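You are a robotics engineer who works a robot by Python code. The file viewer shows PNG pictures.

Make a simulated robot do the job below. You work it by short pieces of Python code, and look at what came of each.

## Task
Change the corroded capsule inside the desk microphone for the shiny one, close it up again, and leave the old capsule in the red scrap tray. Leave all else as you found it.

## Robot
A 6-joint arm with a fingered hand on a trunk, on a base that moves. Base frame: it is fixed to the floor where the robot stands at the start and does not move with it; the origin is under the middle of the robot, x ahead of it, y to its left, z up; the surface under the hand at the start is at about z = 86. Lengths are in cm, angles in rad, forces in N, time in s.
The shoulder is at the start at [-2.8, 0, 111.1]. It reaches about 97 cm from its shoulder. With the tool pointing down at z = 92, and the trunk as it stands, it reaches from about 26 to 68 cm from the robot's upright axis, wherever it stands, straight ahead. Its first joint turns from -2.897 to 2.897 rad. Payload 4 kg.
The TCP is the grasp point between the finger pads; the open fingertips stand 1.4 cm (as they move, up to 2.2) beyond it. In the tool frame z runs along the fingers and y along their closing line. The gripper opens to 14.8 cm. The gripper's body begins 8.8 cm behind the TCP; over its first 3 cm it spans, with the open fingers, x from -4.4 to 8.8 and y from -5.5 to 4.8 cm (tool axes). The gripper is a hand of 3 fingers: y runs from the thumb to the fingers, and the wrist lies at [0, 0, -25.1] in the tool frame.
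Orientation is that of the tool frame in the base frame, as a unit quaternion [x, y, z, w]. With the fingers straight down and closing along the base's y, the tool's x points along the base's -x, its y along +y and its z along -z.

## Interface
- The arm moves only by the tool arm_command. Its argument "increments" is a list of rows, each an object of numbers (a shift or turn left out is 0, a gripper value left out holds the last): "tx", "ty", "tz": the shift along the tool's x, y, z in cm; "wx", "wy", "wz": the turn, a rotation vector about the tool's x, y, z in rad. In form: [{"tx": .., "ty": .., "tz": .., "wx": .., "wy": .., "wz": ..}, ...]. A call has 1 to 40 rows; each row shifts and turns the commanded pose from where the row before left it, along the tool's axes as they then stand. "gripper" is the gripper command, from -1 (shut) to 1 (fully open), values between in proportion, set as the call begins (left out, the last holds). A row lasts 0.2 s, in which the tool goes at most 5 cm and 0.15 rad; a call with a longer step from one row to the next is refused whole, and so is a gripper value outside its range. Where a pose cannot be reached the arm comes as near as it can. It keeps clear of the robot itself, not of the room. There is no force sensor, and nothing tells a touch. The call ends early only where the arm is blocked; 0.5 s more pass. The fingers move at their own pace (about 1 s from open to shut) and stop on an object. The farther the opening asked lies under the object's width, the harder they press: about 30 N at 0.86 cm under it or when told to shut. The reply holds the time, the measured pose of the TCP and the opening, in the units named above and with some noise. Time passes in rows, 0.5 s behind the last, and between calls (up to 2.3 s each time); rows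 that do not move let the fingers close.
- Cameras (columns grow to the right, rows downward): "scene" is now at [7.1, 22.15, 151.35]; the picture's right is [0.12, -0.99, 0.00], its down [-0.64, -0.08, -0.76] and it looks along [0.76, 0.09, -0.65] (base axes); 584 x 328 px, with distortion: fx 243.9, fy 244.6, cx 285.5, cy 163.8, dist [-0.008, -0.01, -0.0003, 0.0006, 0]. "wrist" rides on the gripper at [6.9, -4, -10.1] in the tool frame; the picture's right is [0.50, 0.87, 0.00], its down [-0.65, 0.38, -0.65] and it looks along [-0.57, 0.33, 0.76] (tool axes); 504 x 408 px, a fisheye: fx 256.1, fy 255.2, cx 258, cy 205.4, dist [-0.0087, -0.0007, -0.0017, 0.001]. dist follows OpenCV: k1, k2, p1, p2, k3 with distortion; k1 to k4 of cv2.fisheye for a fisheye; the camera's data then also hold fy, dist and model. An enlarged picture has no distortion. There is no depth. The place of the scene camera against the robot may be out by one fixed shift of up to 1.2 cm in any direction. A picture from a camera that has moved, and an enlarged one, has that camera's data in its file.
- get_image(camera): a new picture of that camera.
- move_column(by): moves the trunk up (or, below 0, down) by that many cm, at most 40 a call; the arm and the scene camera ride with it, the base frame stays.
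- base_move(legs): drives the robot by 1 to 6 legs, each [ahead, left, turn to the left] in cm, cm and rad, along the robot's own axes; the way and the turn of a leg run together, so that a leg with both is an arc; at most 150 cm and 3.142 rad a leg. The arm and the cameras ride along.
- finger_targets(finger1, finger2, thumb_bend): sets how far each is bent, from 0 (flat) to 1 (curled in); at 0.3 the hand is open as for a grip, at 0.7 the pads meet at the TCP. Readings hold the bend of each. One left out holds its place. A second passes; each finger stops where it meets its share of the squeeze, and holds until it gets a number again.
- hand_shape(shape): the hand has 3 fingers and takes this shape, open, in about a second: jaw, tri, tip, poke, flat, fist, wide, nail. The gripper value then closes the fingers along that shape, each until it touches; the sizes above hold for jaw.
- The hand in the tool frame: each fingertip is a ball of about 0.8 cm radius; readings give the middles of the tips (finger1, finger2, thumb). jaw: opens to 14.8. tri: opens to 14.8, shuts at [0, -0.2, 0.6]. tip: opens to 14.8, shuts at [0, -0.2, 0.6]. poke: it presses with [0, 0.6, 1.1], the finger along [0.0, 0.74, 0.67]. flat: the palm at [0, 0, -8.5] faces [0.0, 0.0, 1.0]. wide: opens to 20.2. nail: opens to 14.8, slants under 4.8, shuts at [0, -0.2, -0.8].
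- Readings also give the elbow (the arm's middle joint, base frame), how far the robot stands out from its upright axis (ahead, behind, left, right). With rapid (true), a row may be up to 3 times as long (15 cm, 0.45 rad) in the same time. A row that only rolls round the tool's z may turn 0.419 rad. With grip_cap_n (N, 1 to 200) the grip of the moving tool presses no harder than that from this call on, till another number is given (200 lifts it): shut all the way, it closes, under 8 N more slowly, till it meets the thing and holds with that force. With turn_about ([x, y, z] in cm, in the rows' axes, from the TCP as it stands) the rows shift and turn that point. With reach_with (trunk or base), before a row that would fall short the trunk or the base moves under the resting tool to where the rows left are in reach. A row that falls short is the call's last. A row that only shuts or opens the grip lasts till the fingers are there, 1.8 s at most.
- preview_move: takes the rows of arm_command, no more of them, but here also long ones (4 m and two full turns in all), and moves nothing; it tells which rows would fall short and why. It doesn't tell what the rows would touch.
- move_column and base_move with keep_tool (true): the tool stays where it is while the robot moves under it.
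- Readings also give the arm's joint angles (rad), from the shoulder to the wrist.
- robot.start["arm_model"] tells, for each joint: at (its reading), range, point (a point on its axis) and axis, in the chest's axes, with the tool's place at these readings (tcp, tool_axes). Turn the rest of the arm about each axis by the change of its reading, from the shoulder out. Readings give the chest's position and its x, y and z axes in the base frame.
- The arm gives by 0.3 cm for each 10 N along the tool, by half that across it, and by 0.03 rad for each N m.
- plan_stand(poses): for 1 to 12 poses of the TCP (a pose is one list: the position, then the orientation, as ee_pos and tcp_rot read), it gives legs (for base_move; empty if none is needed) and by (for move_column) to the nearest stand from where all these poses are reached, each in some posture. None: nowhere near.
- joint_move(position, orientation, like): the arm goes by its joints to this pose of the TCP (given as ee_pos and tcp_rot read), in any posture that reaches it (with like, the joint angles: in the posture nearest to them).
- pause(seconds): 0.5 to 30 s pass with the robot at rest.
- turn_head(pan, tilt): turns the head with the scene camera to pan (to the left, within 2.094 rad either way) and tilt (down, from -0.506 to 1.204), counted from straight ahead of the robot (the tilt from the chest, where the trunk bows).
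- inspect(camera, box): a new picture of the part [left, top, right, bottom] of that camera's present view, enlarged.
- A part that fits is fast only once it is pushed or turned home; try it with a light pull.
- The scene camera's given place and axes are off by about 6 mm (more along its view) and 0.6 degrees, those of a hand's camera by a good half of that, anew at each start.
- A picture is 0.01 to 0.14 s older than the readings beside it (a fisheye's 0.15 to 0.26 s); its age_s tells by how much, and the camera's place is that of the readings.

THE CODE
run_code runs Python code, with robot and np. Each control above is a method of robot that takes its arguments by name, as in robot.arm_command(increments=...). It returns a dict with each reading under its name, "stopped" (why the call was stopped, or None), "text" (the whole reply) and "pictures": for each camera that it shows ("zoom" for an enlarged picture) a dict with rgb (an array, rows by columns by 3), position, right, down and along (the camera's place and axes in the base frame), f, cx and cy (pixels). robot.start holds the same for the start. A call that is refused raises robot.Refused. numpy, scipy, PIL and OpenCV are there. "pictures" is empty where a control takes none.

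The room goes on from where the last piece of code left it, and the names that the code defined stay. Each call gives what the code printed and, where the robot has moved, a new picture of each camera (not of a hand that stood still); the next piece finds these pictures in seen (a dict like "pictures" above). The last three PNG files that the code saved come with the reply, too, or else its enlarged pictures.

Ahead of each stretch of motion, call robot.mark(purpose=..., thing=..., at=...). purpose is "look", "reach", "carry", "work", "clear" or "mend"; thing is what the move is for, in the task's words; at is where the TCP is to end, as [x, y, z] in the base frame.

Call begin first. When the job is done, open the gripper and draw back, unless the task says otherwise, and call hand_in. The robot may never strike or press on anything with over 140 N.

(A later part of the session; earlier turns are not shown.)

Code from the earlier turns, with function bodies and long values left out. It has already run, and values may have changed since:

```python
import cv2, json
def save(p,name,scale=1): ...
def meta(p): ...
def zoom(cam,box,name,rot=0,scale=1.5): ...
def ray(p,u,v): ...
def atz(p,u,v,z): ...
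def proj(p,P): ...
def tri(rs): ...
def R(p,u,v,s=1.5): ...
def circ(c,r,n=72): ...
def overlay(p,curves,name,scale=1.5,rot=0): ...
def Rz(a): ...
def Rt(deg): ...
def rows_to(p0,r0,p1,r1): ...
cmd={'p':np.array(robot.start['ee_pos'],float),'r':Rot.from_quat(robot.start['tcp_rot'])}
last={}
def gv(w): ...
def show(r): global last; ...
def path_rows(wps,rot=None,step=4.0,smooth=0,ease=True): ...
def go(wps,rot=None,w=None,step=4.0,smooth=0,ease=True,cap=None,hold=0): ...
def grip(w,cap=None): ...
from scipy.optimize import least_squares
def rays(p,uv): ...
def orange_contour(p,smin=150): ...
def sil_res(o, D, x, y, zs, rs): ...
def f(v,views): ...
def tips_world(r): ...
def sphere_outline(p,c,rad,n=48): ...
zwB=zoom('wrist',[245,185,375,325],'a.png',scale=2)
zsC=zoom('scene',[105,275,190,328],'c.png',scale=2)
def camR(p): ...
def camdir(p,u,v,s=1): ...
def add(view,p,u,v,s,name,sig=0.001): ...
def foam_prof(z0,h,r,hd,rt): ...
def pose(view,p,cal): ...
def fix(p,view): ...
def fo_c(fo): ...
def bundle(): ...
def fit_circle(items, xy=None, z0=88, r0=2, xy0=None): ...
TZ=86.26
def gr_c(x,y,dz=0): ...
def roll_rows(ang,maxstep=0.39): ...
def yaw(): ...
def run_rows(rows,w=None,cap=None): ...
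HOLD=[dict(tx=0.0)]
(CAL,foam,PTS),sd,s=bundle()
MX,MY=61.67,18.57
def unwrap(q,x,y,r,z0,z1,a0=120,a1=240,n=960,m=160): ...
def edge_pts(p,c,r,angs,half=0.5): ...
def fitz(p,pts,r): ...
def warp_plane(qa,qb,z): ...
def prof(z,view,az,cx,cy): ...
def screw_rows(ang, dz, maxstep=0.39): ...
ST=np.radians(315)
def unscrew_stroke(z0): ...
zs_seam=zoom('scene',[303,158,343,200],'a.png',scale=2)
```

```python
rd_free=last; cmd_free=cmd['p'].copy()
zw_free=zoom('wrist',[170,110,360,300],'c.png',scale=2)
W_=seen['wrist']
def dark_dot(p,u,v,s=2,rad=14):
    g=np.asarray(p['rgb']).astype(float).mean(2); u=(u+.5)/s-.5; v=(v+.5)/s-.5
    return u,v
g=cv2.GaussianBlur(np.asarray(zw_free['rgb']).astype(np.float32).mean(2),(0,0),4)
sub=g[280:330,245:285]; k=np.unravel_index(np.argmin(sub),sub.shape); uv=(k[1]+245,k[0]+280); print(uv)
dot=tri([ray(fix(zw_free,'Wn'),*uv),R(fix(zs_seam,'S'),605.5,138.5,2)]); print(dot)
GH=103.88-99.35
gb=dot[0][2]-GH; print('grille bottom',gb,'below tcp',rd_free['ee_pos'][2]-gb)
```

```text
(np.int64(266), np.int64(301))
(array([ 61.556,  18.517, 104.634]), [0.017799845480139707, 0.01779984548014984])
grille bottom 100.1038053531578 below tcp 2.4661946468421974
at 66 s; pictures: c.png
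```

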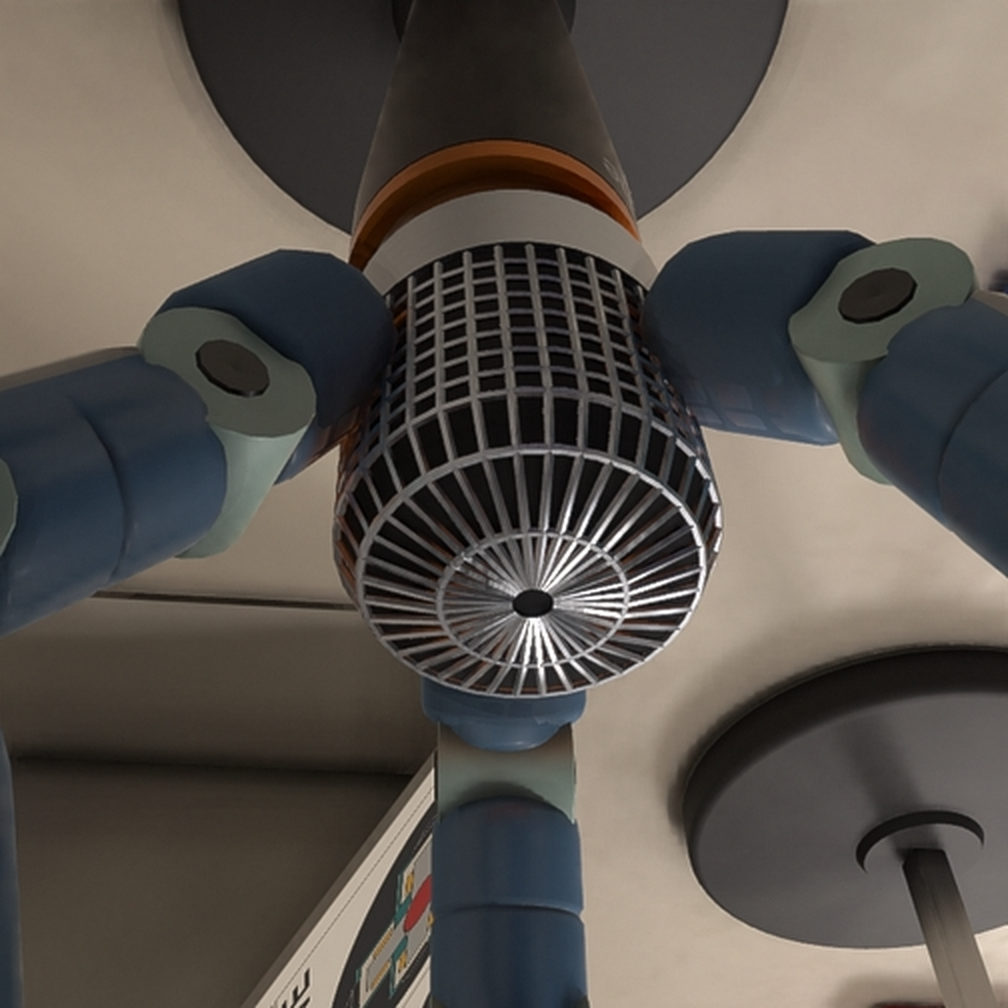

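```python
GS=np.array([44.5,14.5])
robot.mark(purpose='carry',thing='grille of the desk microphone',at=[GS[0],GS[1],88.7])
c=cmd['p'].copy()
r=go([c+[0,0,3.0]],step=1.2,ease=False)
r=go([c+[0,0,6.5],(52,16.5,107),(GS[0],GS[1],98),(GS[0],GS[1],88.62)],step=2.8,smooth=2,hold=1); rd_gset=r
zsO=zoom('scene',[305,163,341,195],'a.png',scale=2)
zwg=zoom('wrist',[170,90,360,280],'b.png',scale=2)
```

```text
t 66.9 pos [61.51, 18.62, 105.75] rot [-0.642, 0.767, 0.001, -0.001] w 3.23 bend [0.61, 0.62, 0.61] stopped None
   cmd [ 61.77  18.72 105.65] tips [[2.09, 1.23, 0.67], [-2.01, 1.19, 0.6], [0.02, -2.3, 0.47]] q [-0.297, 0.787, 0.0, 0.745, -0.04, 1.471, -2.669]
t 70.4 pos [44.66, 14.66, 88.67] rot [-0.642, 0.767, 0.001, -0.001] w 3.32 bend [0.61, 0.62, 0.62] stopped None
   cmd [44.5  14.5  88.62] tips [[2.13, 1.31, 0.55], [-2.15, 1.28, 0.48], [-0.01, -2.24, 0.53]] q [-0.3, 0.504, 0.0, 1.84, -0.065, 0.661, -2.616]
at 70 s; pictures: scene, wrist, a.png, b.png
```

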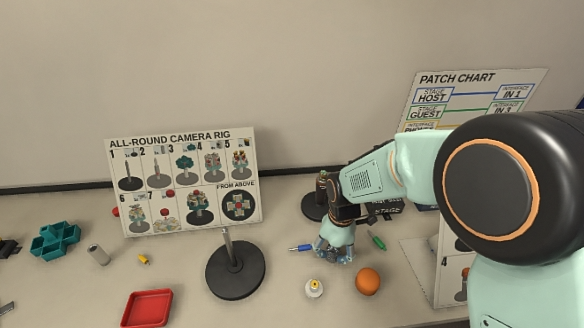

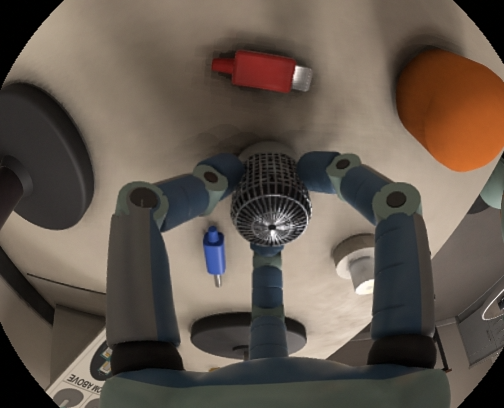

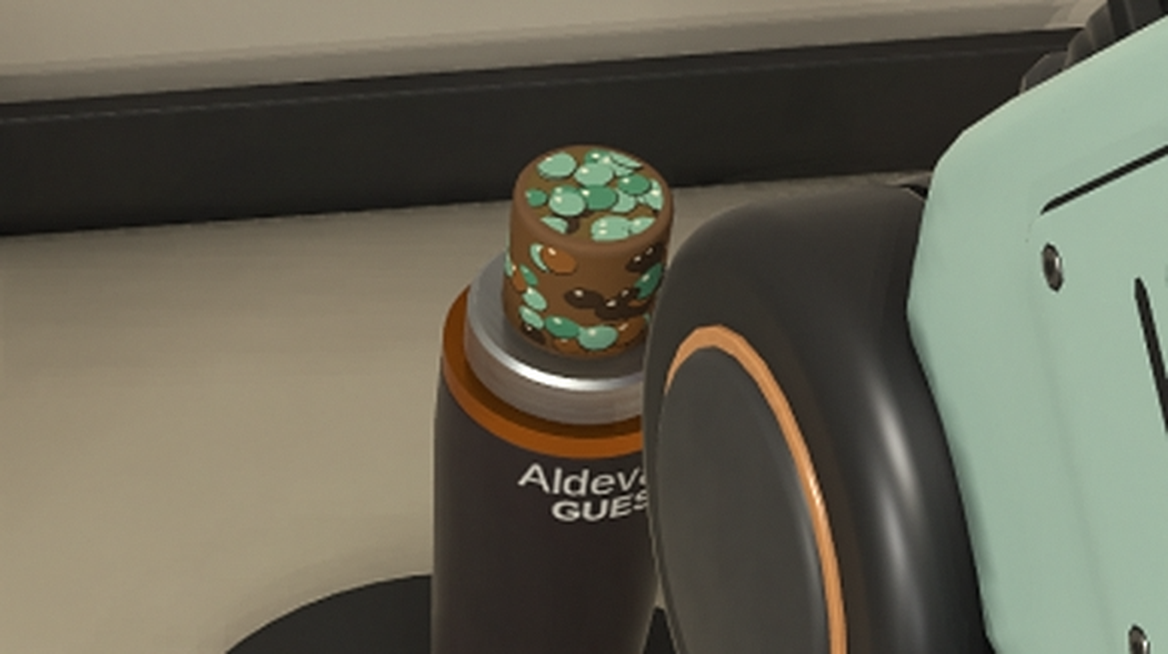

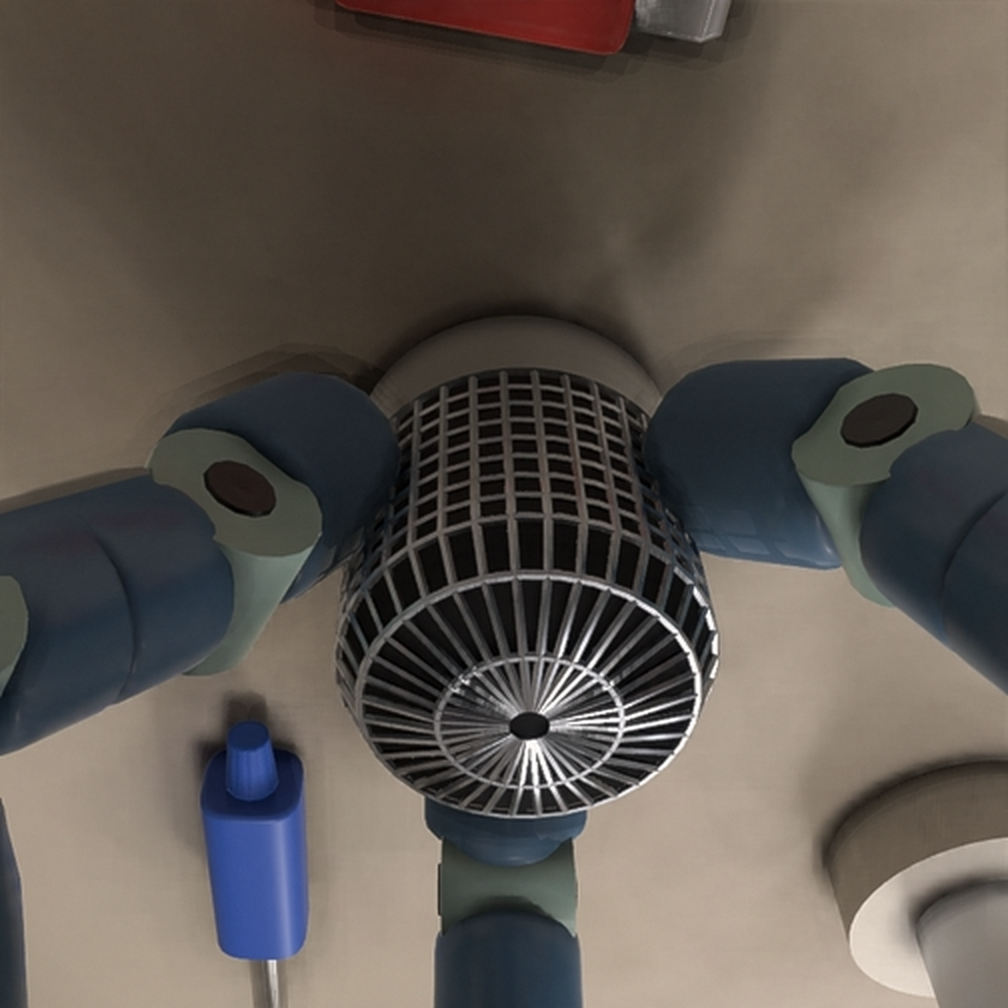

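```python
qO=fix(zsO,'S')
ring=[(442,350),(450,385),(480,412),(530,433),(585,441),(630,436),(455,305)]
def fit_xy(p,pts,z,s=2):
    P=np.array([atz(p,(u+.5)/s-.5,(v+.5)/s-.5,z)[:2] for u,v in pts])
    f=least_squares(lambda x:np.linalg.norm(P-x[:2],axis=1)-x[2],[*P.mean(0),2]); return f.x,np.std(f.fun)
print('ring top',fit_xy(qO,ring,99.36))
xy=fit_xy(qO,ring,99.36)[0][:2]
print('collar top',fit_circle([(qO,[(468,300),(480,340),(520,370),(585,385),(635,380),(490,265)],2)],xy=xy,z0=100))
print('cap bottom',fit_circle([(qO,[(503,305),(525,340),(585,358),(635,345)],2)],xy=xy,z0=100))
print('cap top',fit_circle([(qO,[(513,195),(540,157),(590,145),(645,163),(673,210),(590,250),(535,235)],2)],xy=xy,z0=102))
qT=fix(zsC,'S')
for z in (87.8,88.3):
    C=np.array([atz(qT,u/2,v/2,z) for u,v in [(400,212),(872,158),(775,578),(240,648)]]); print(z,C,C.mean(0))
qB=fix(zwB,'W2')
print(tri([R(qT,858,165,2),R(qB,567,630,2)]),tri([R(qT,412,220,2),R(qB,512,750,2)]),tri([R(qT,768,572,2),R(qB,760,638,2)]))
print(PTS['post'])
```

```text
ring top (array([61.435, 18.672,  1.851]), np.float64(0.030305485501888694))
collar top (array([100.16 ,   1.505]), np.float64(0.03829729833293765))
cap bottom (array([100.259,   1.041]), np.float64(0.054173477957300646))
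cap top (array([102.486,   1.122]), np.float64(0.06955874079180621))
87.8 [[27.507 64.634 87.8  ]
 [29.787 55.227 87.8  ]
 [22.164 53.324 87.8  ]
 [19.793 62.89  87.8  ]] [24.813 59.019 87.8  ]
88.3 [[27.354 64.305 88.3  ]
 [29.616 54.971 88.3  ]
 [22.053 53.084 88.3  ]
 [19.701 62.575 88.3  ]] [24.681 58.734 88.3  ]
(array([29.411, 55.149, 88.314]), [0.05793840265749029, 0.05793840265749871]) (array([27.186, 63.865, 88.378]), [0.055700013483382375, 0.05570001348338391]) (array([22.108, 53.222, 88.39 ]), [0.016561082273918955, 0.016561082273908515])
[ 37.461  40.372 105.835]
at 70 s; pictures: none, as the robot has not moved
```

```python
TRAY=np.array([24.7,58.7])
robot.mark(purpose='clear',thing='grille of the desk microphone',at=[GS[0],GS[1],95])
r=grip(5.4)
MX,MY=61.64,18.59
robot.mark(purpose='reach',thing='corroded capsule',at=[MX,MY,101.9])
r=go([(GS[0],GS[1],98),(51.5,16.2,106.5),(MX+0.12,MY+0.08,108.5),(MX+0.12,MY+0.08,101.95)],step=3.2,smooth=2,hold=2); rd8=r
zsGr=zoom('scene',[315,235,360,272],'a.png',scale=2)
zw16=zoom('wrist',[205,120,325,240],'b.png',scale=2)
zs16=zoom('scene',[303,158,343,200],'c.png',scale=2)
```

```text
t 71.5 pos [44.55, 14.58, 88.63] rot [-0.642, 0.767, 0.001, -0.001] w 5.59 bend [0.55, 0.56, 0.55] stopped None
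   cmd [44.5  14.5  88.62] tips [[3.16, 1.77, 0.64], [-2.93, 1.7, 0.61], [0.0, -3.57, 0.47]] q [-0.3, 0.504, 0.0, 1.841, -0.066, 0.66, -2.616]
t 74.6 pos [61.69, 18.63, 102.04] rot [-0.642, 0.767, 0.001, -0.001] w 5.59 bend [0.55, 0.56, 0.55] stopped None
   cmd [ 61.76  18.67 101.95] tips [[3.16, 1.77, 0.64], [-2.93, 1.7, 0.61], [0.0, -3.57, 0.47]] q [-0.293, 0.801, 0.0, 0.827, -0.04, 1.375, -2.667]
at 75 s; pictures: scene, wrist, a.png, b.png, c.png
```

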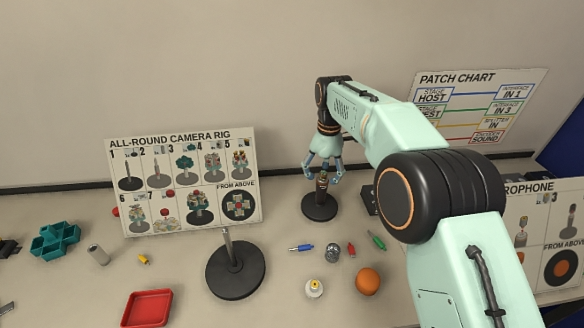

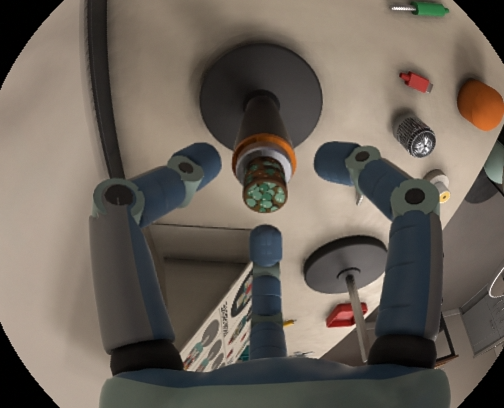

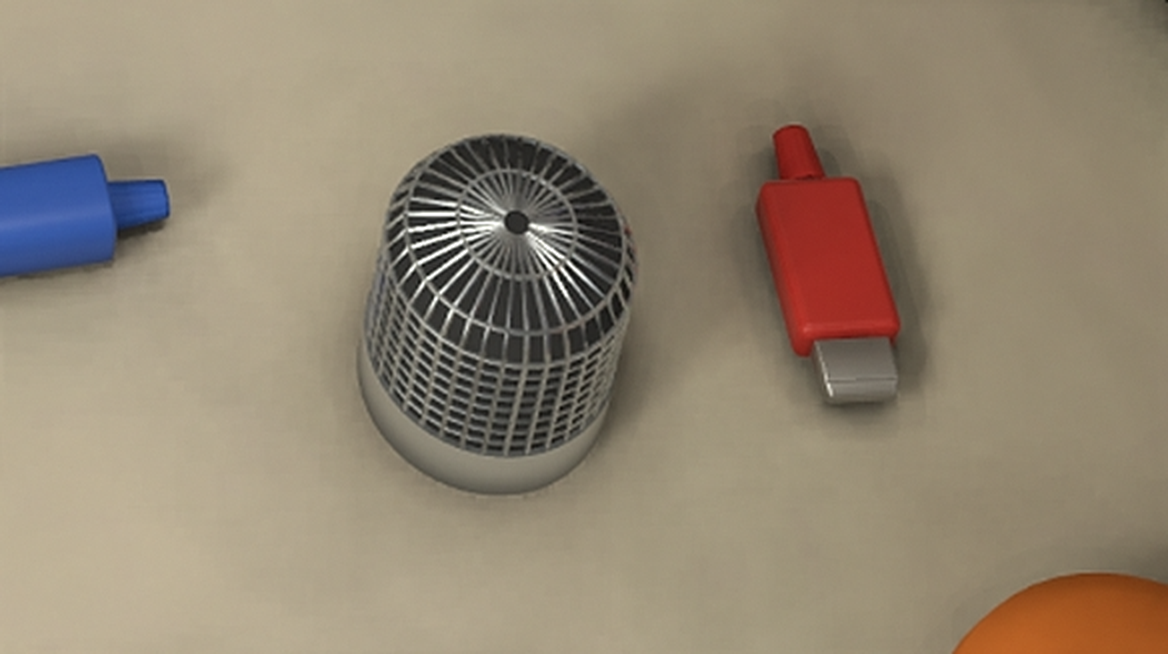

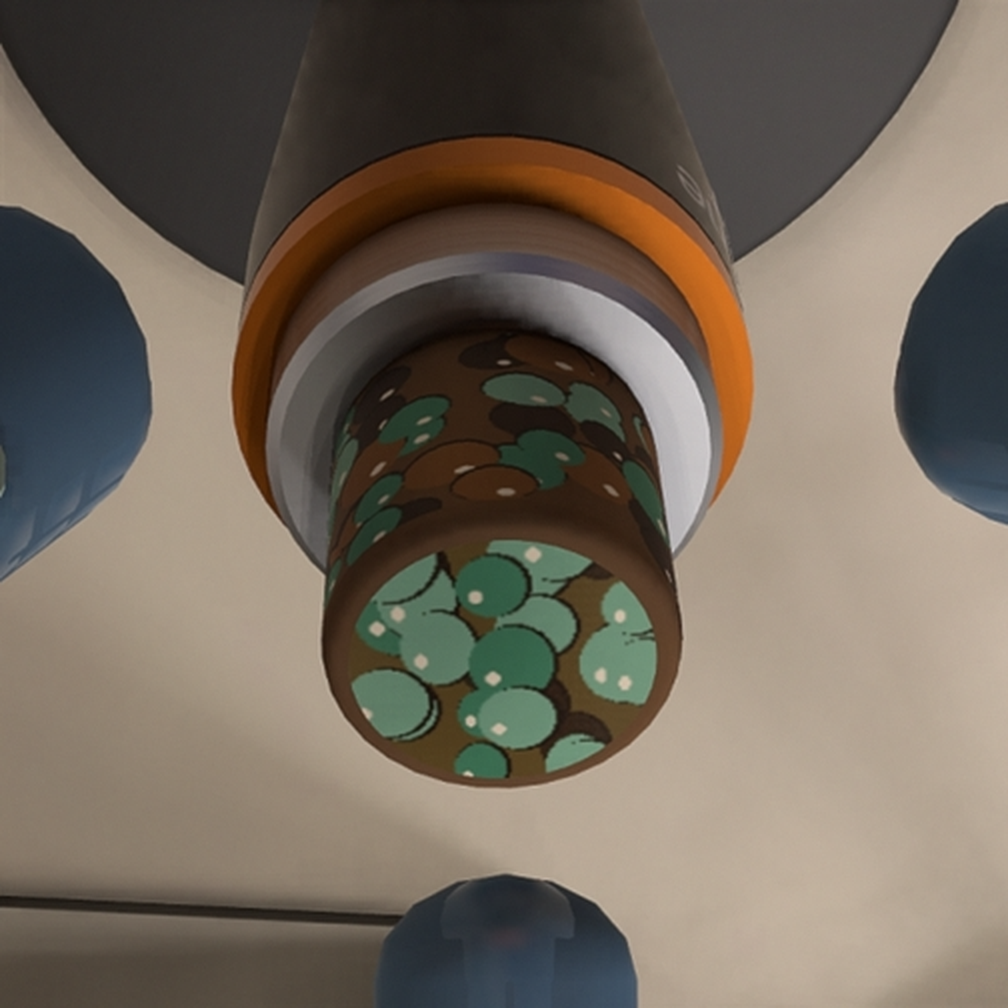

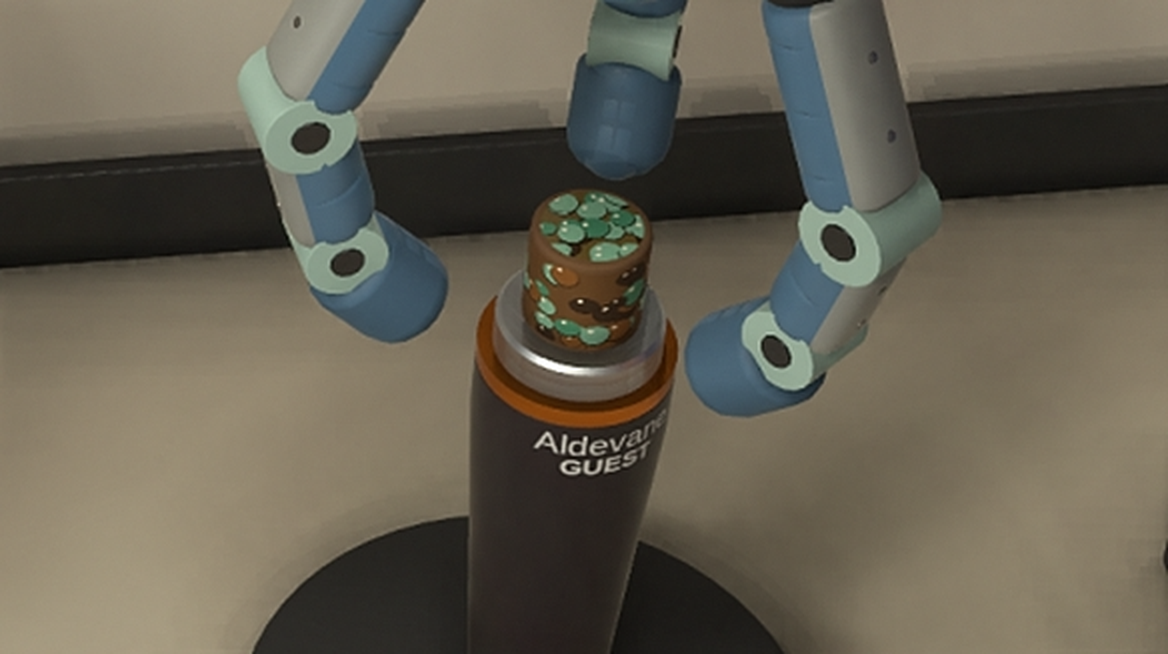

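```python
qw=fix(zw16,'Wn'); qs=fix(zs16,'S')
print('ring top',fit_circle([(qw,[(232,390),(250,305),(330,205),(420,172),(500,164),(600,182),(690,245),(753,380),(240,450),(742,450)],2),(qs,[(476,335),(490,372),(530,398),(585,411),(630,403),(665,380),(678,345),(490,302)],2)],z0=99.3,r0=2,xy0=(MX,MY)))
print('collar chamfer outer',fit_circle([(qw,[(265,440),(290,352),(370,280),(490,252),(600,272),(690,345),(722,440),(285,520),(705,520)],2),(qs,[(495,318),(520,360),(585,377),(640,362),(665,325)],2)],z0=100,r0=1.7,xy0=(MX,MY)))
print('collar top',fit_circle([(qw,[(280,445),(305,362),(380,298),(490,271),(595,291),(680,358),(709,440)],2)],xy=(MX,MY),z0=100,r0=1.6))
print('cap top inner',fit_circle([(qw,[(347,660),(400,570),(500,540),(600,568),(657,660),(600,752),(500,779),(400,750)],2),(qs,[(538,225),(590,195),(645,228),(592,261)],2)],z0=102.3,r0=1,xy0=(MX,MY)))
print('cap bottom',fit_circle([(qw,[(345,420),(400,358),(500,330),(590,352),(645,415)],2)],xy=(MX,MY),z0=100,r0=1.1))
print('hand',rd8['ee_pos'])
print('grille on table',atz(fix(zsGr,'S'),516/2,222/2,TZ+GH))
```

```text
ring top (array([99.241,  1.929, 61.758, 18.557]), np.float64(0.021564090184203643))
collar chamfer outer (array([99.864,  1.64 , 61.741, 18.588]), np.float64(0.02512145406373646))
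collar top (array([99.87 ,  1.541]), np.float64(0.07247519242286811))
cap top inner (array([102.24 ,   0.969,  61.746,  18.566]), np.float64(0.02872987831631329))
cap bottom (array([99.967,  1.141]), np.float64(0.05616958210935225))
hand [61.69, 18.63, 102.04]
grille on table [44.504 14.52  90.79 ]
at 75 s; pictures: none, as the robot has not moved
```

```python
MX,MY=61.745,18.57
r=go([cmd['p']+[0.03,-0.04,-0.2]],w=0,cap=15,hold=4); rg_old=r; cmd_old=cmd['p'].copy()
zw17=zoom('wrist',[205,120,325,240],'a.png',scale=2)
robot.mark(purpose='work',thing='corroded capsule',at=[MX,MY,102.5])
r=go([cmd['p']+[0,0,0.6]],step=0.3,ease=False,hold=2)
zw18=zoom('wrist',[205,120,325,240],'b.png',scale=2)
zs18=zoom('scene',[303,158,343,200],'c.png',scale=2)
```

```text
t 76.1 pos [61.61, 18.73, 101.85] rot [-0.642, 0.767, 0.001, -0.001] w 2.76 bend [0.64, 0.63, 0.62] stopped None
   cmd [ 61.79  18.63 101.75] tips [[1.6, 1.04, 0.61], [-1.81, 1.13, 0.51], [0.02, -2.11, 0.51]] q [-0.293, 0.801, 0.0, 0.833, -0.04, 1.37, -2.667]
t 77.5 pos [61.63, 18.7, 102.15] rot [-0.643, 0.766, 0.001, -0.001] w 1.97 bend [0.66, 0.66, 0.64] stopped None
   cmd [ 61.79  18.63 102.35] tips [[1.33, 0.84, 0.65], [-1.34, 0.86, 0.47], [0.05, -1.71, 0.46]] q [-0.293, 0.803, 0.0, 0.817, -0.04, 1.384, -2.669]
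at 77 s; pictures: scene, wrist, a.png, b.png, c.png
```

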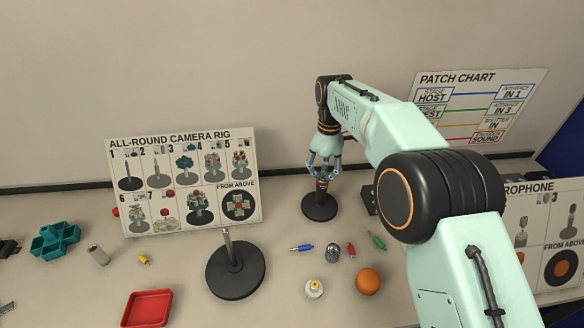

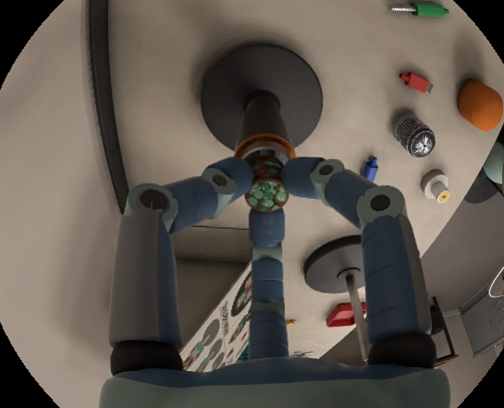

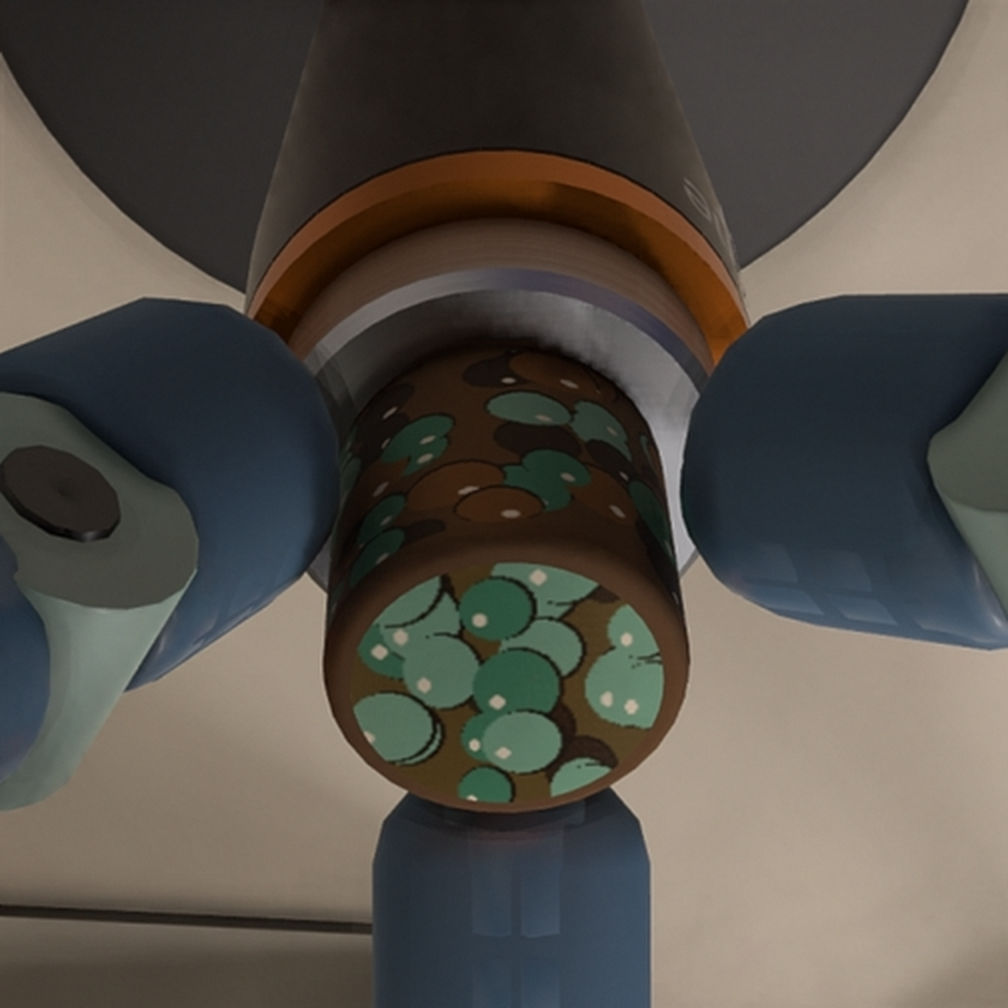

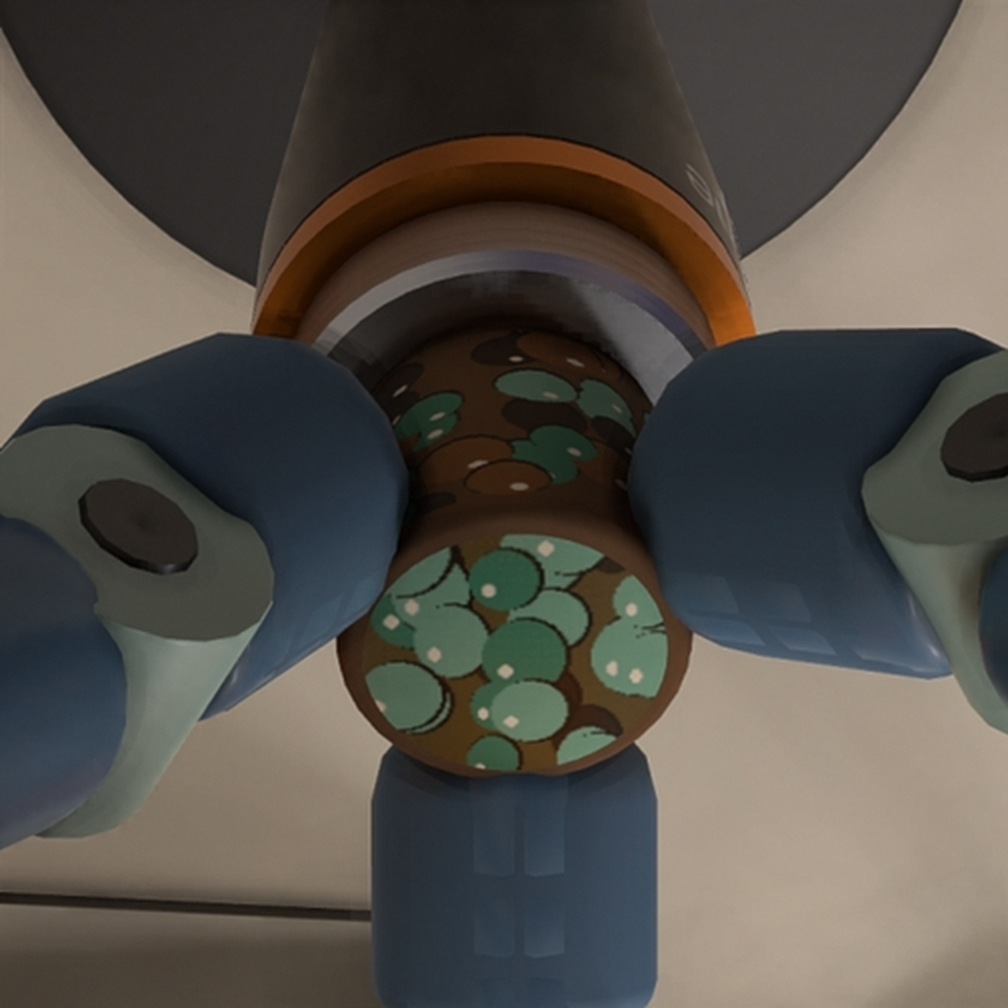

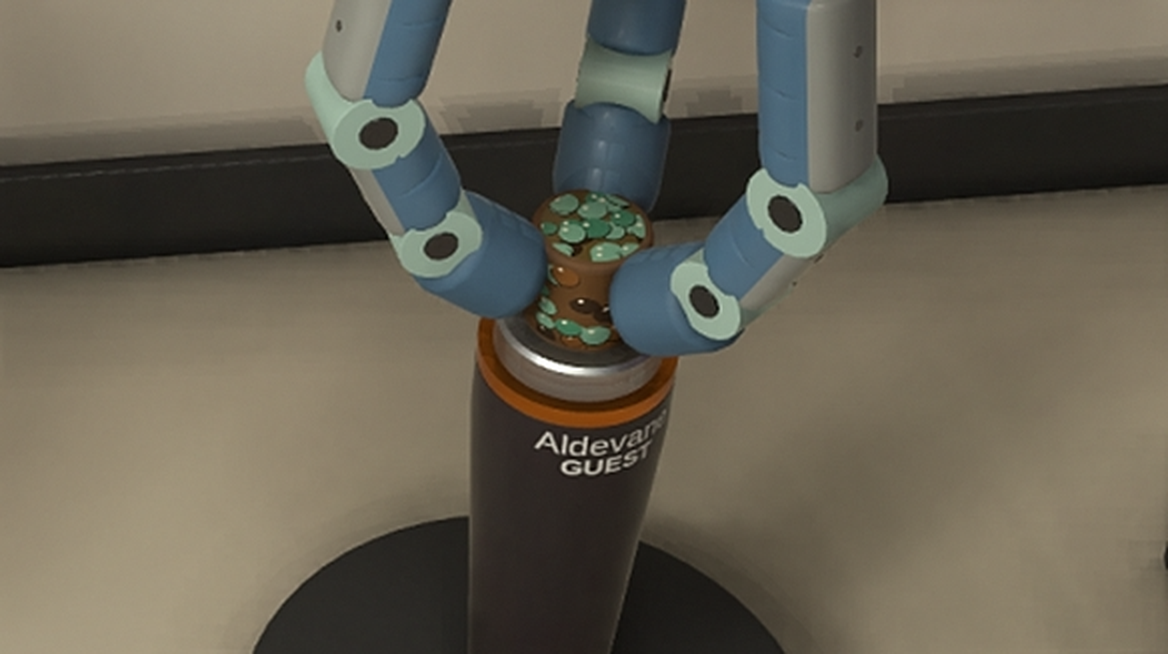

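```python
r=go([cmd['p']+[0,0,0.4]],step=0.2,ease=False,hold=2)
zw19=zoom('wrist',[205,120,325,240],'b.png',scale=2)
zs19=zoom('scene',[303,158,343,200],'c.png',scale=2)
zs19b=zoom('scene',[295,185,345,230],'a.png',scale=2)
```

```text
t 78.8 pos [61.78, 18.42, 102.73] rot [-0.642, 0.767, 0.002, -0.001] w 1.98 bend [0.66, 0.66, 0.64] stopped None
   cmd [ 61.79  18.63 102.75] tips [[1.33, 0.84, 0.65], [-1.34, 0.86, 0.47], [0.05, -1.71, 0.46]] q [-0.29, 0.801, 0.0, 0.806, -0.038, 1.396, -2.672]
at 79 s; pictures: scene, wrist, b.png, c.png, a.png
```

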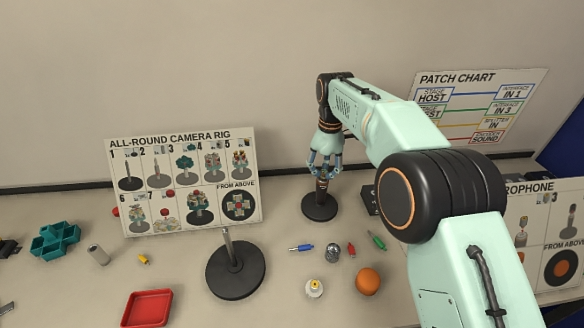

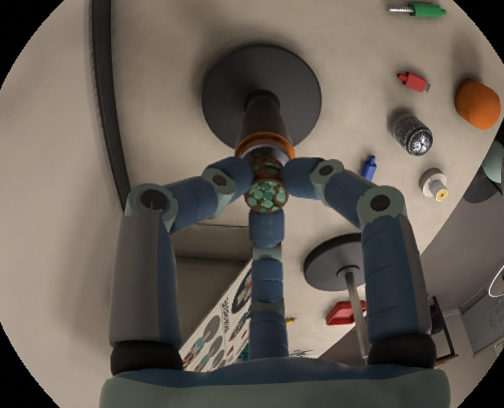

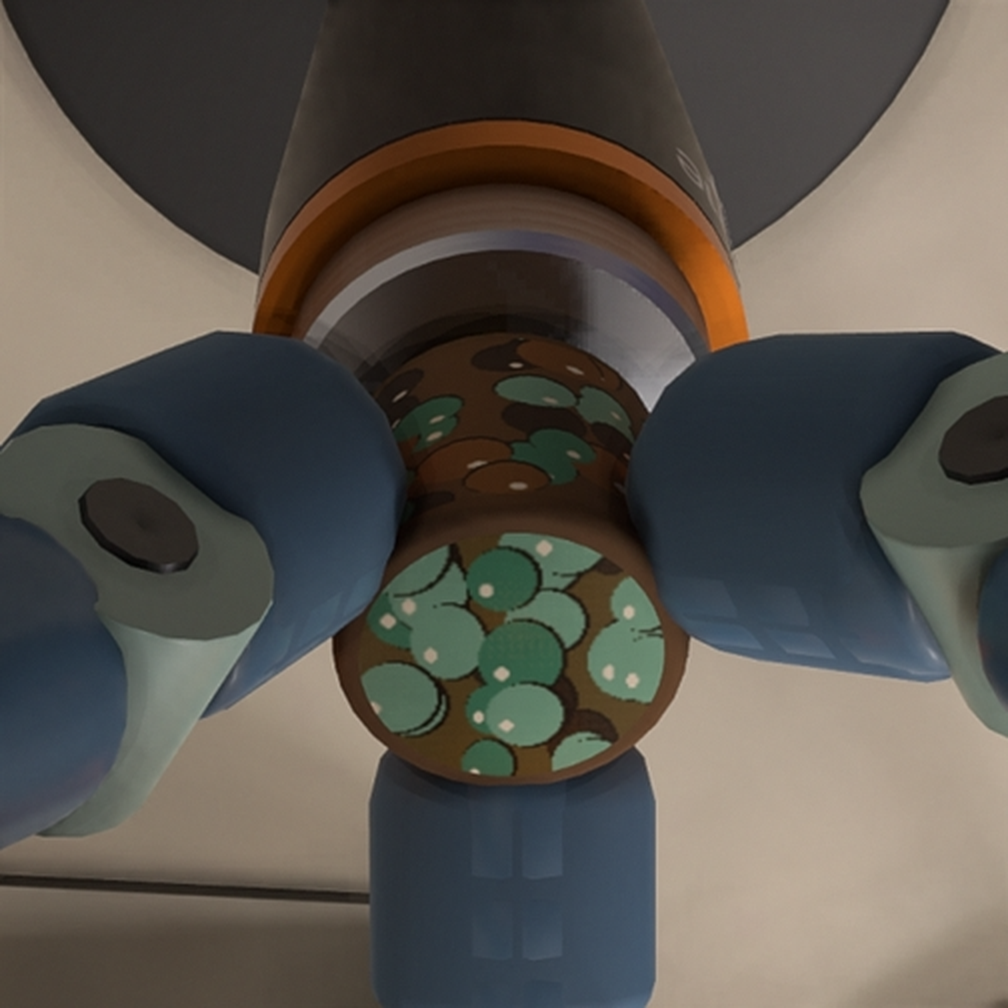

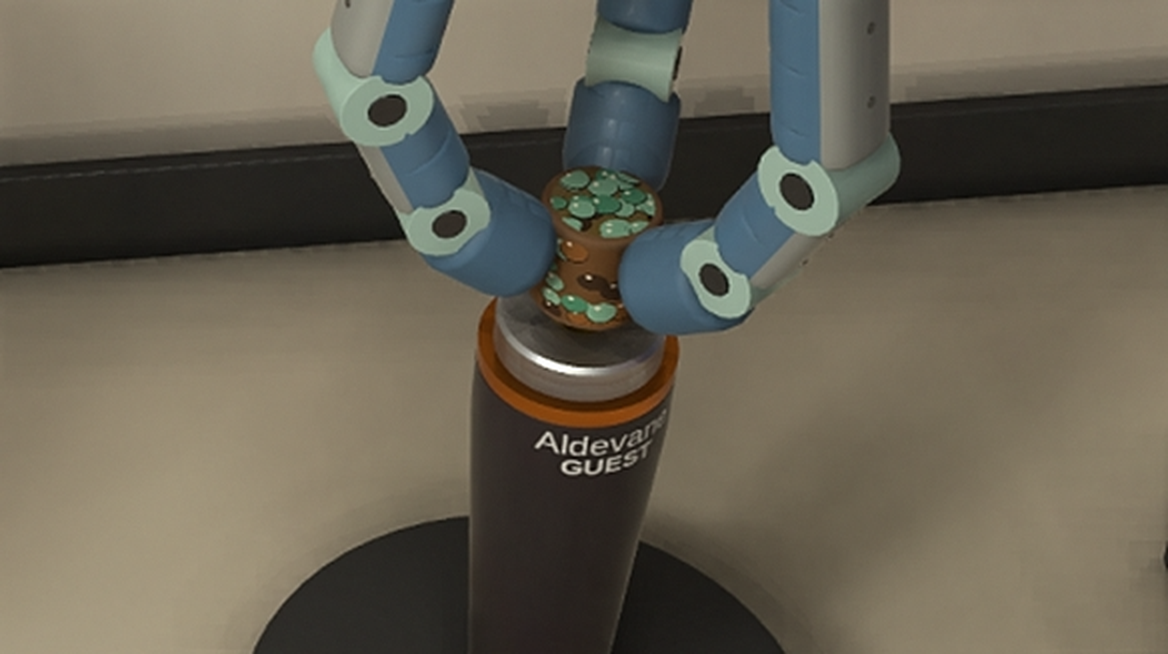

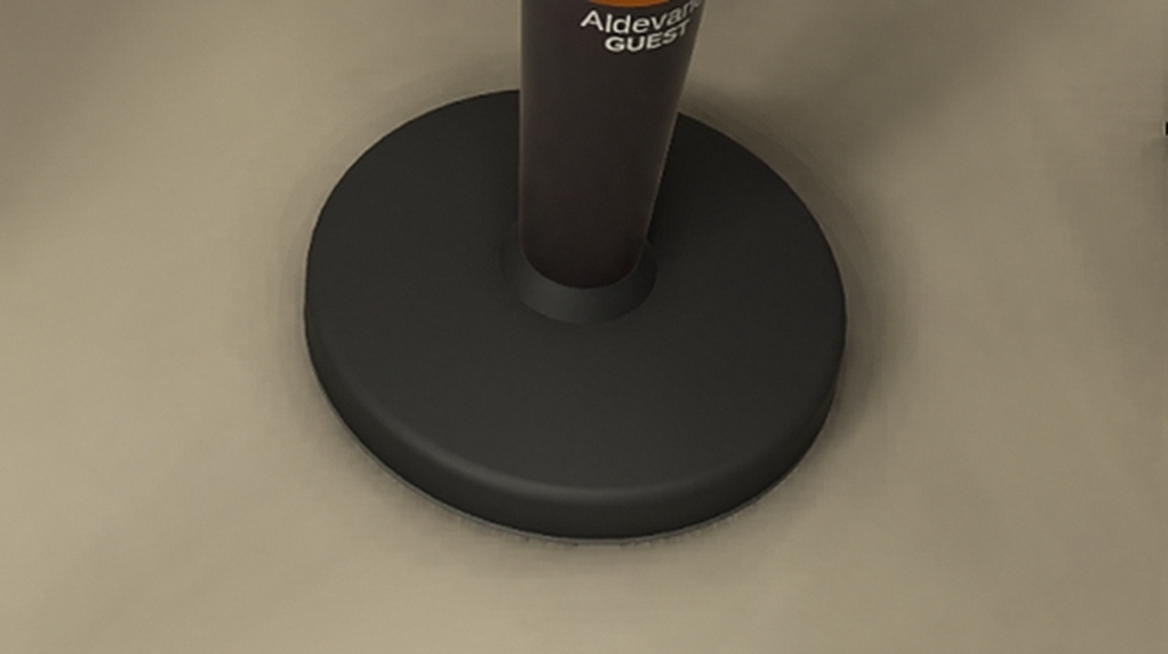

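```python
robot.mark(purpose='carry',thing='corroded capsule',at=[TRAY[0],TRAY[1],89.6])
r=go([cmd['p']+[0,0,3.5]],step=1.2,ease=False,hold=2); rd9=r
zw20=zoom('wrist',[215,105,315,215],'b.png',scale=2)
zs20=zoom('scene',[305,153,343,190],'c.png',scale=2)
```

```text
t 79.9 pos [61.79, 18.6, 106.33] rot [-0.642, 0.767, 0.001, -0.001] w 2.01 bend [0.66, 0.66, 0.64] stopped None
   cmd [ 61.79  18.63 106.25] tips [[1.33, 0.84, 0.65], [-1.34, 0.86, 0.47], [0.05, -1.71, 0.46]] q [-0.295, 0.801, 0.0, 0.702, -0.04, 1.501, -2.672]
at 80 s; pictures: scene, wrist, b.png, c.png
```

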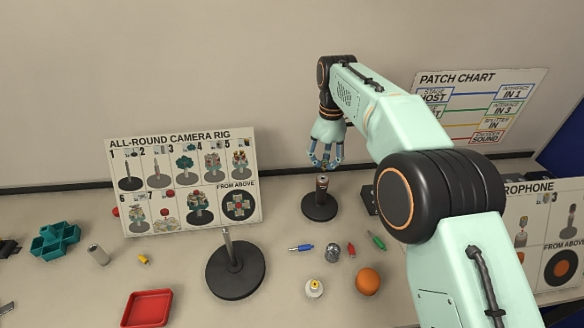

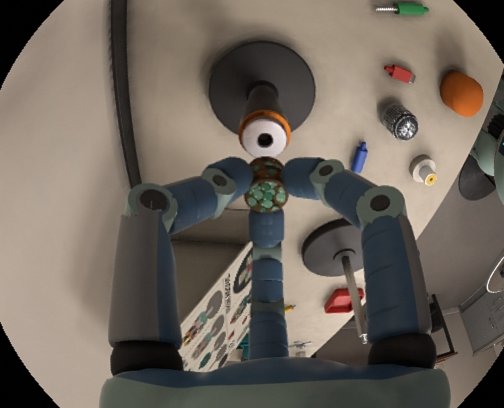

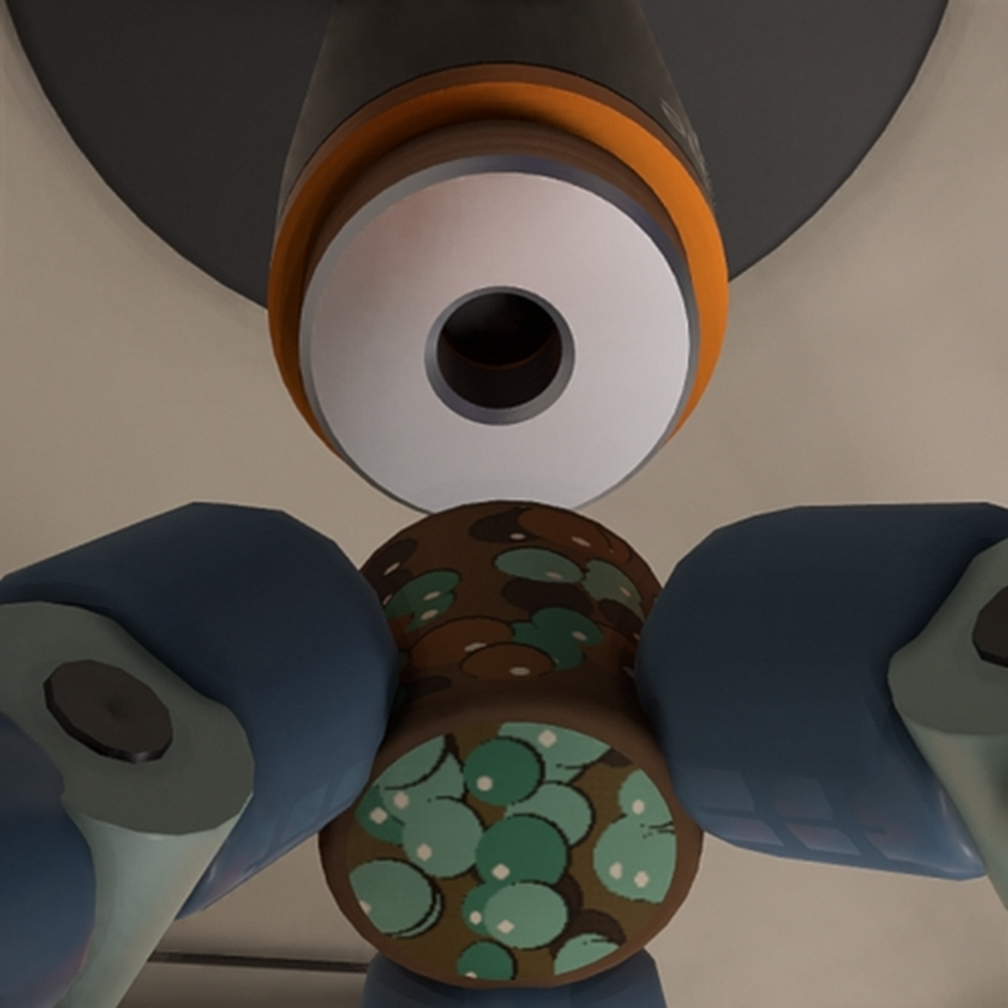

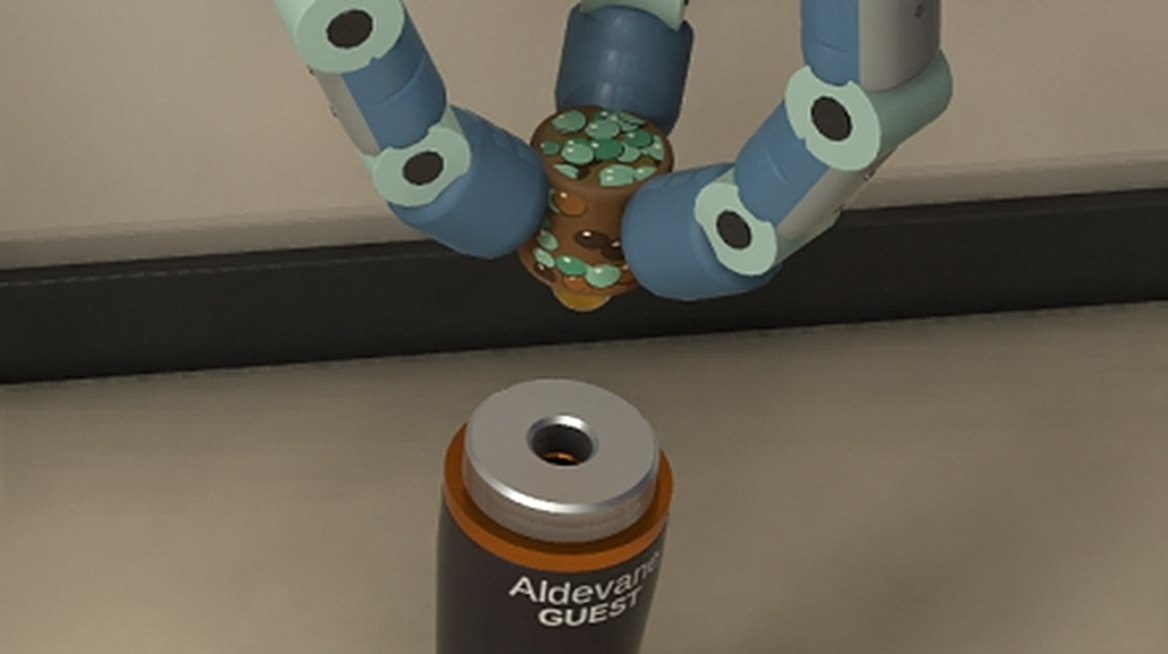

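```python
qw=fix(zw20,'Wn'); qs=fix(zs20,'S')
hole=fit_circle([(qw,[(424,356),(446,307),(500,286),(553,305),(575,355),(553,404),(500,425),(446,405)],2),(qs,[(528,440),(563,415),(599,441),(563,467)],2)],z0=100,r0=0.6,xy0=(MX,MY)); print('hole',hole)
print('collar top',fit_circle([(qw,[(310,345),(365,220),(500,171),(635,222),(690,345),(645,462),(360,465)],2)],xy=hole[0][2:],z0=100,r0=1.6))
print('old top',fit_circle([(qw,[(347,850),(400,755),(510,722),(620,755),(678,850),(620,950),(510,980),(400,945)],2),(qs,[(539,146),(602,110),(665,149),(603,186)],2)],z0=106.4,r0=1,xy0=(MX,MY)))
print('pin low edge',[atz(qs,583/2,311/2,z) for z in (103.0,103.3,103.6)])
c=cmd['p'].copy()
r=go([c+[-3,1.5,4],(47,33,113.5),(33,48,113.5),(TRAY[0],TRAY[1],103),(TRAY[0],TRAY[1],89.9)],step=3.8,smooth=2,hold=2); rd10=r
zsT=zoom('scene',[105,268,190,328],'a.png',scale=2)
zwT=zoom('wrist',[150,50,380,280],'b.png',scale=2)
```

```text
hole (array([99.98 ,  0.62 , 61.837, 18.616]), np.float64(0.05197574552383451))
collar top (array([100.038,   1.552]), np.float64(0.03000445164430043))
old top (array([106.482,   0.985,  61.913,  18.618]), np.float64(0.060562348642799343))
pin low edge [array([ 61.759,  18.473, 103.   ]), array([ 61.426,  18.499, 103.3  ]), array([ 61.094,  18.525, 103.6  ])]
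t 84.6 pos [24.49, 58.64, 89.91] rot [-0.642, 0.767, 0.001, -0.001] w 2.06 bend [0.66, 0.66, 0.64] stopped None
   cmd [24.7 58.7 89.9] tips [[1.32, 0.87, 0.46], [-1.31, 0.8, 0.5], [0.05, -1.71, 0.46]] q [-1.147, 0.908, 0.0, 1.127, -0.15, 1.049, -1.749]
at 85 s; pictures: scene, wrist, a.png, b.png
```

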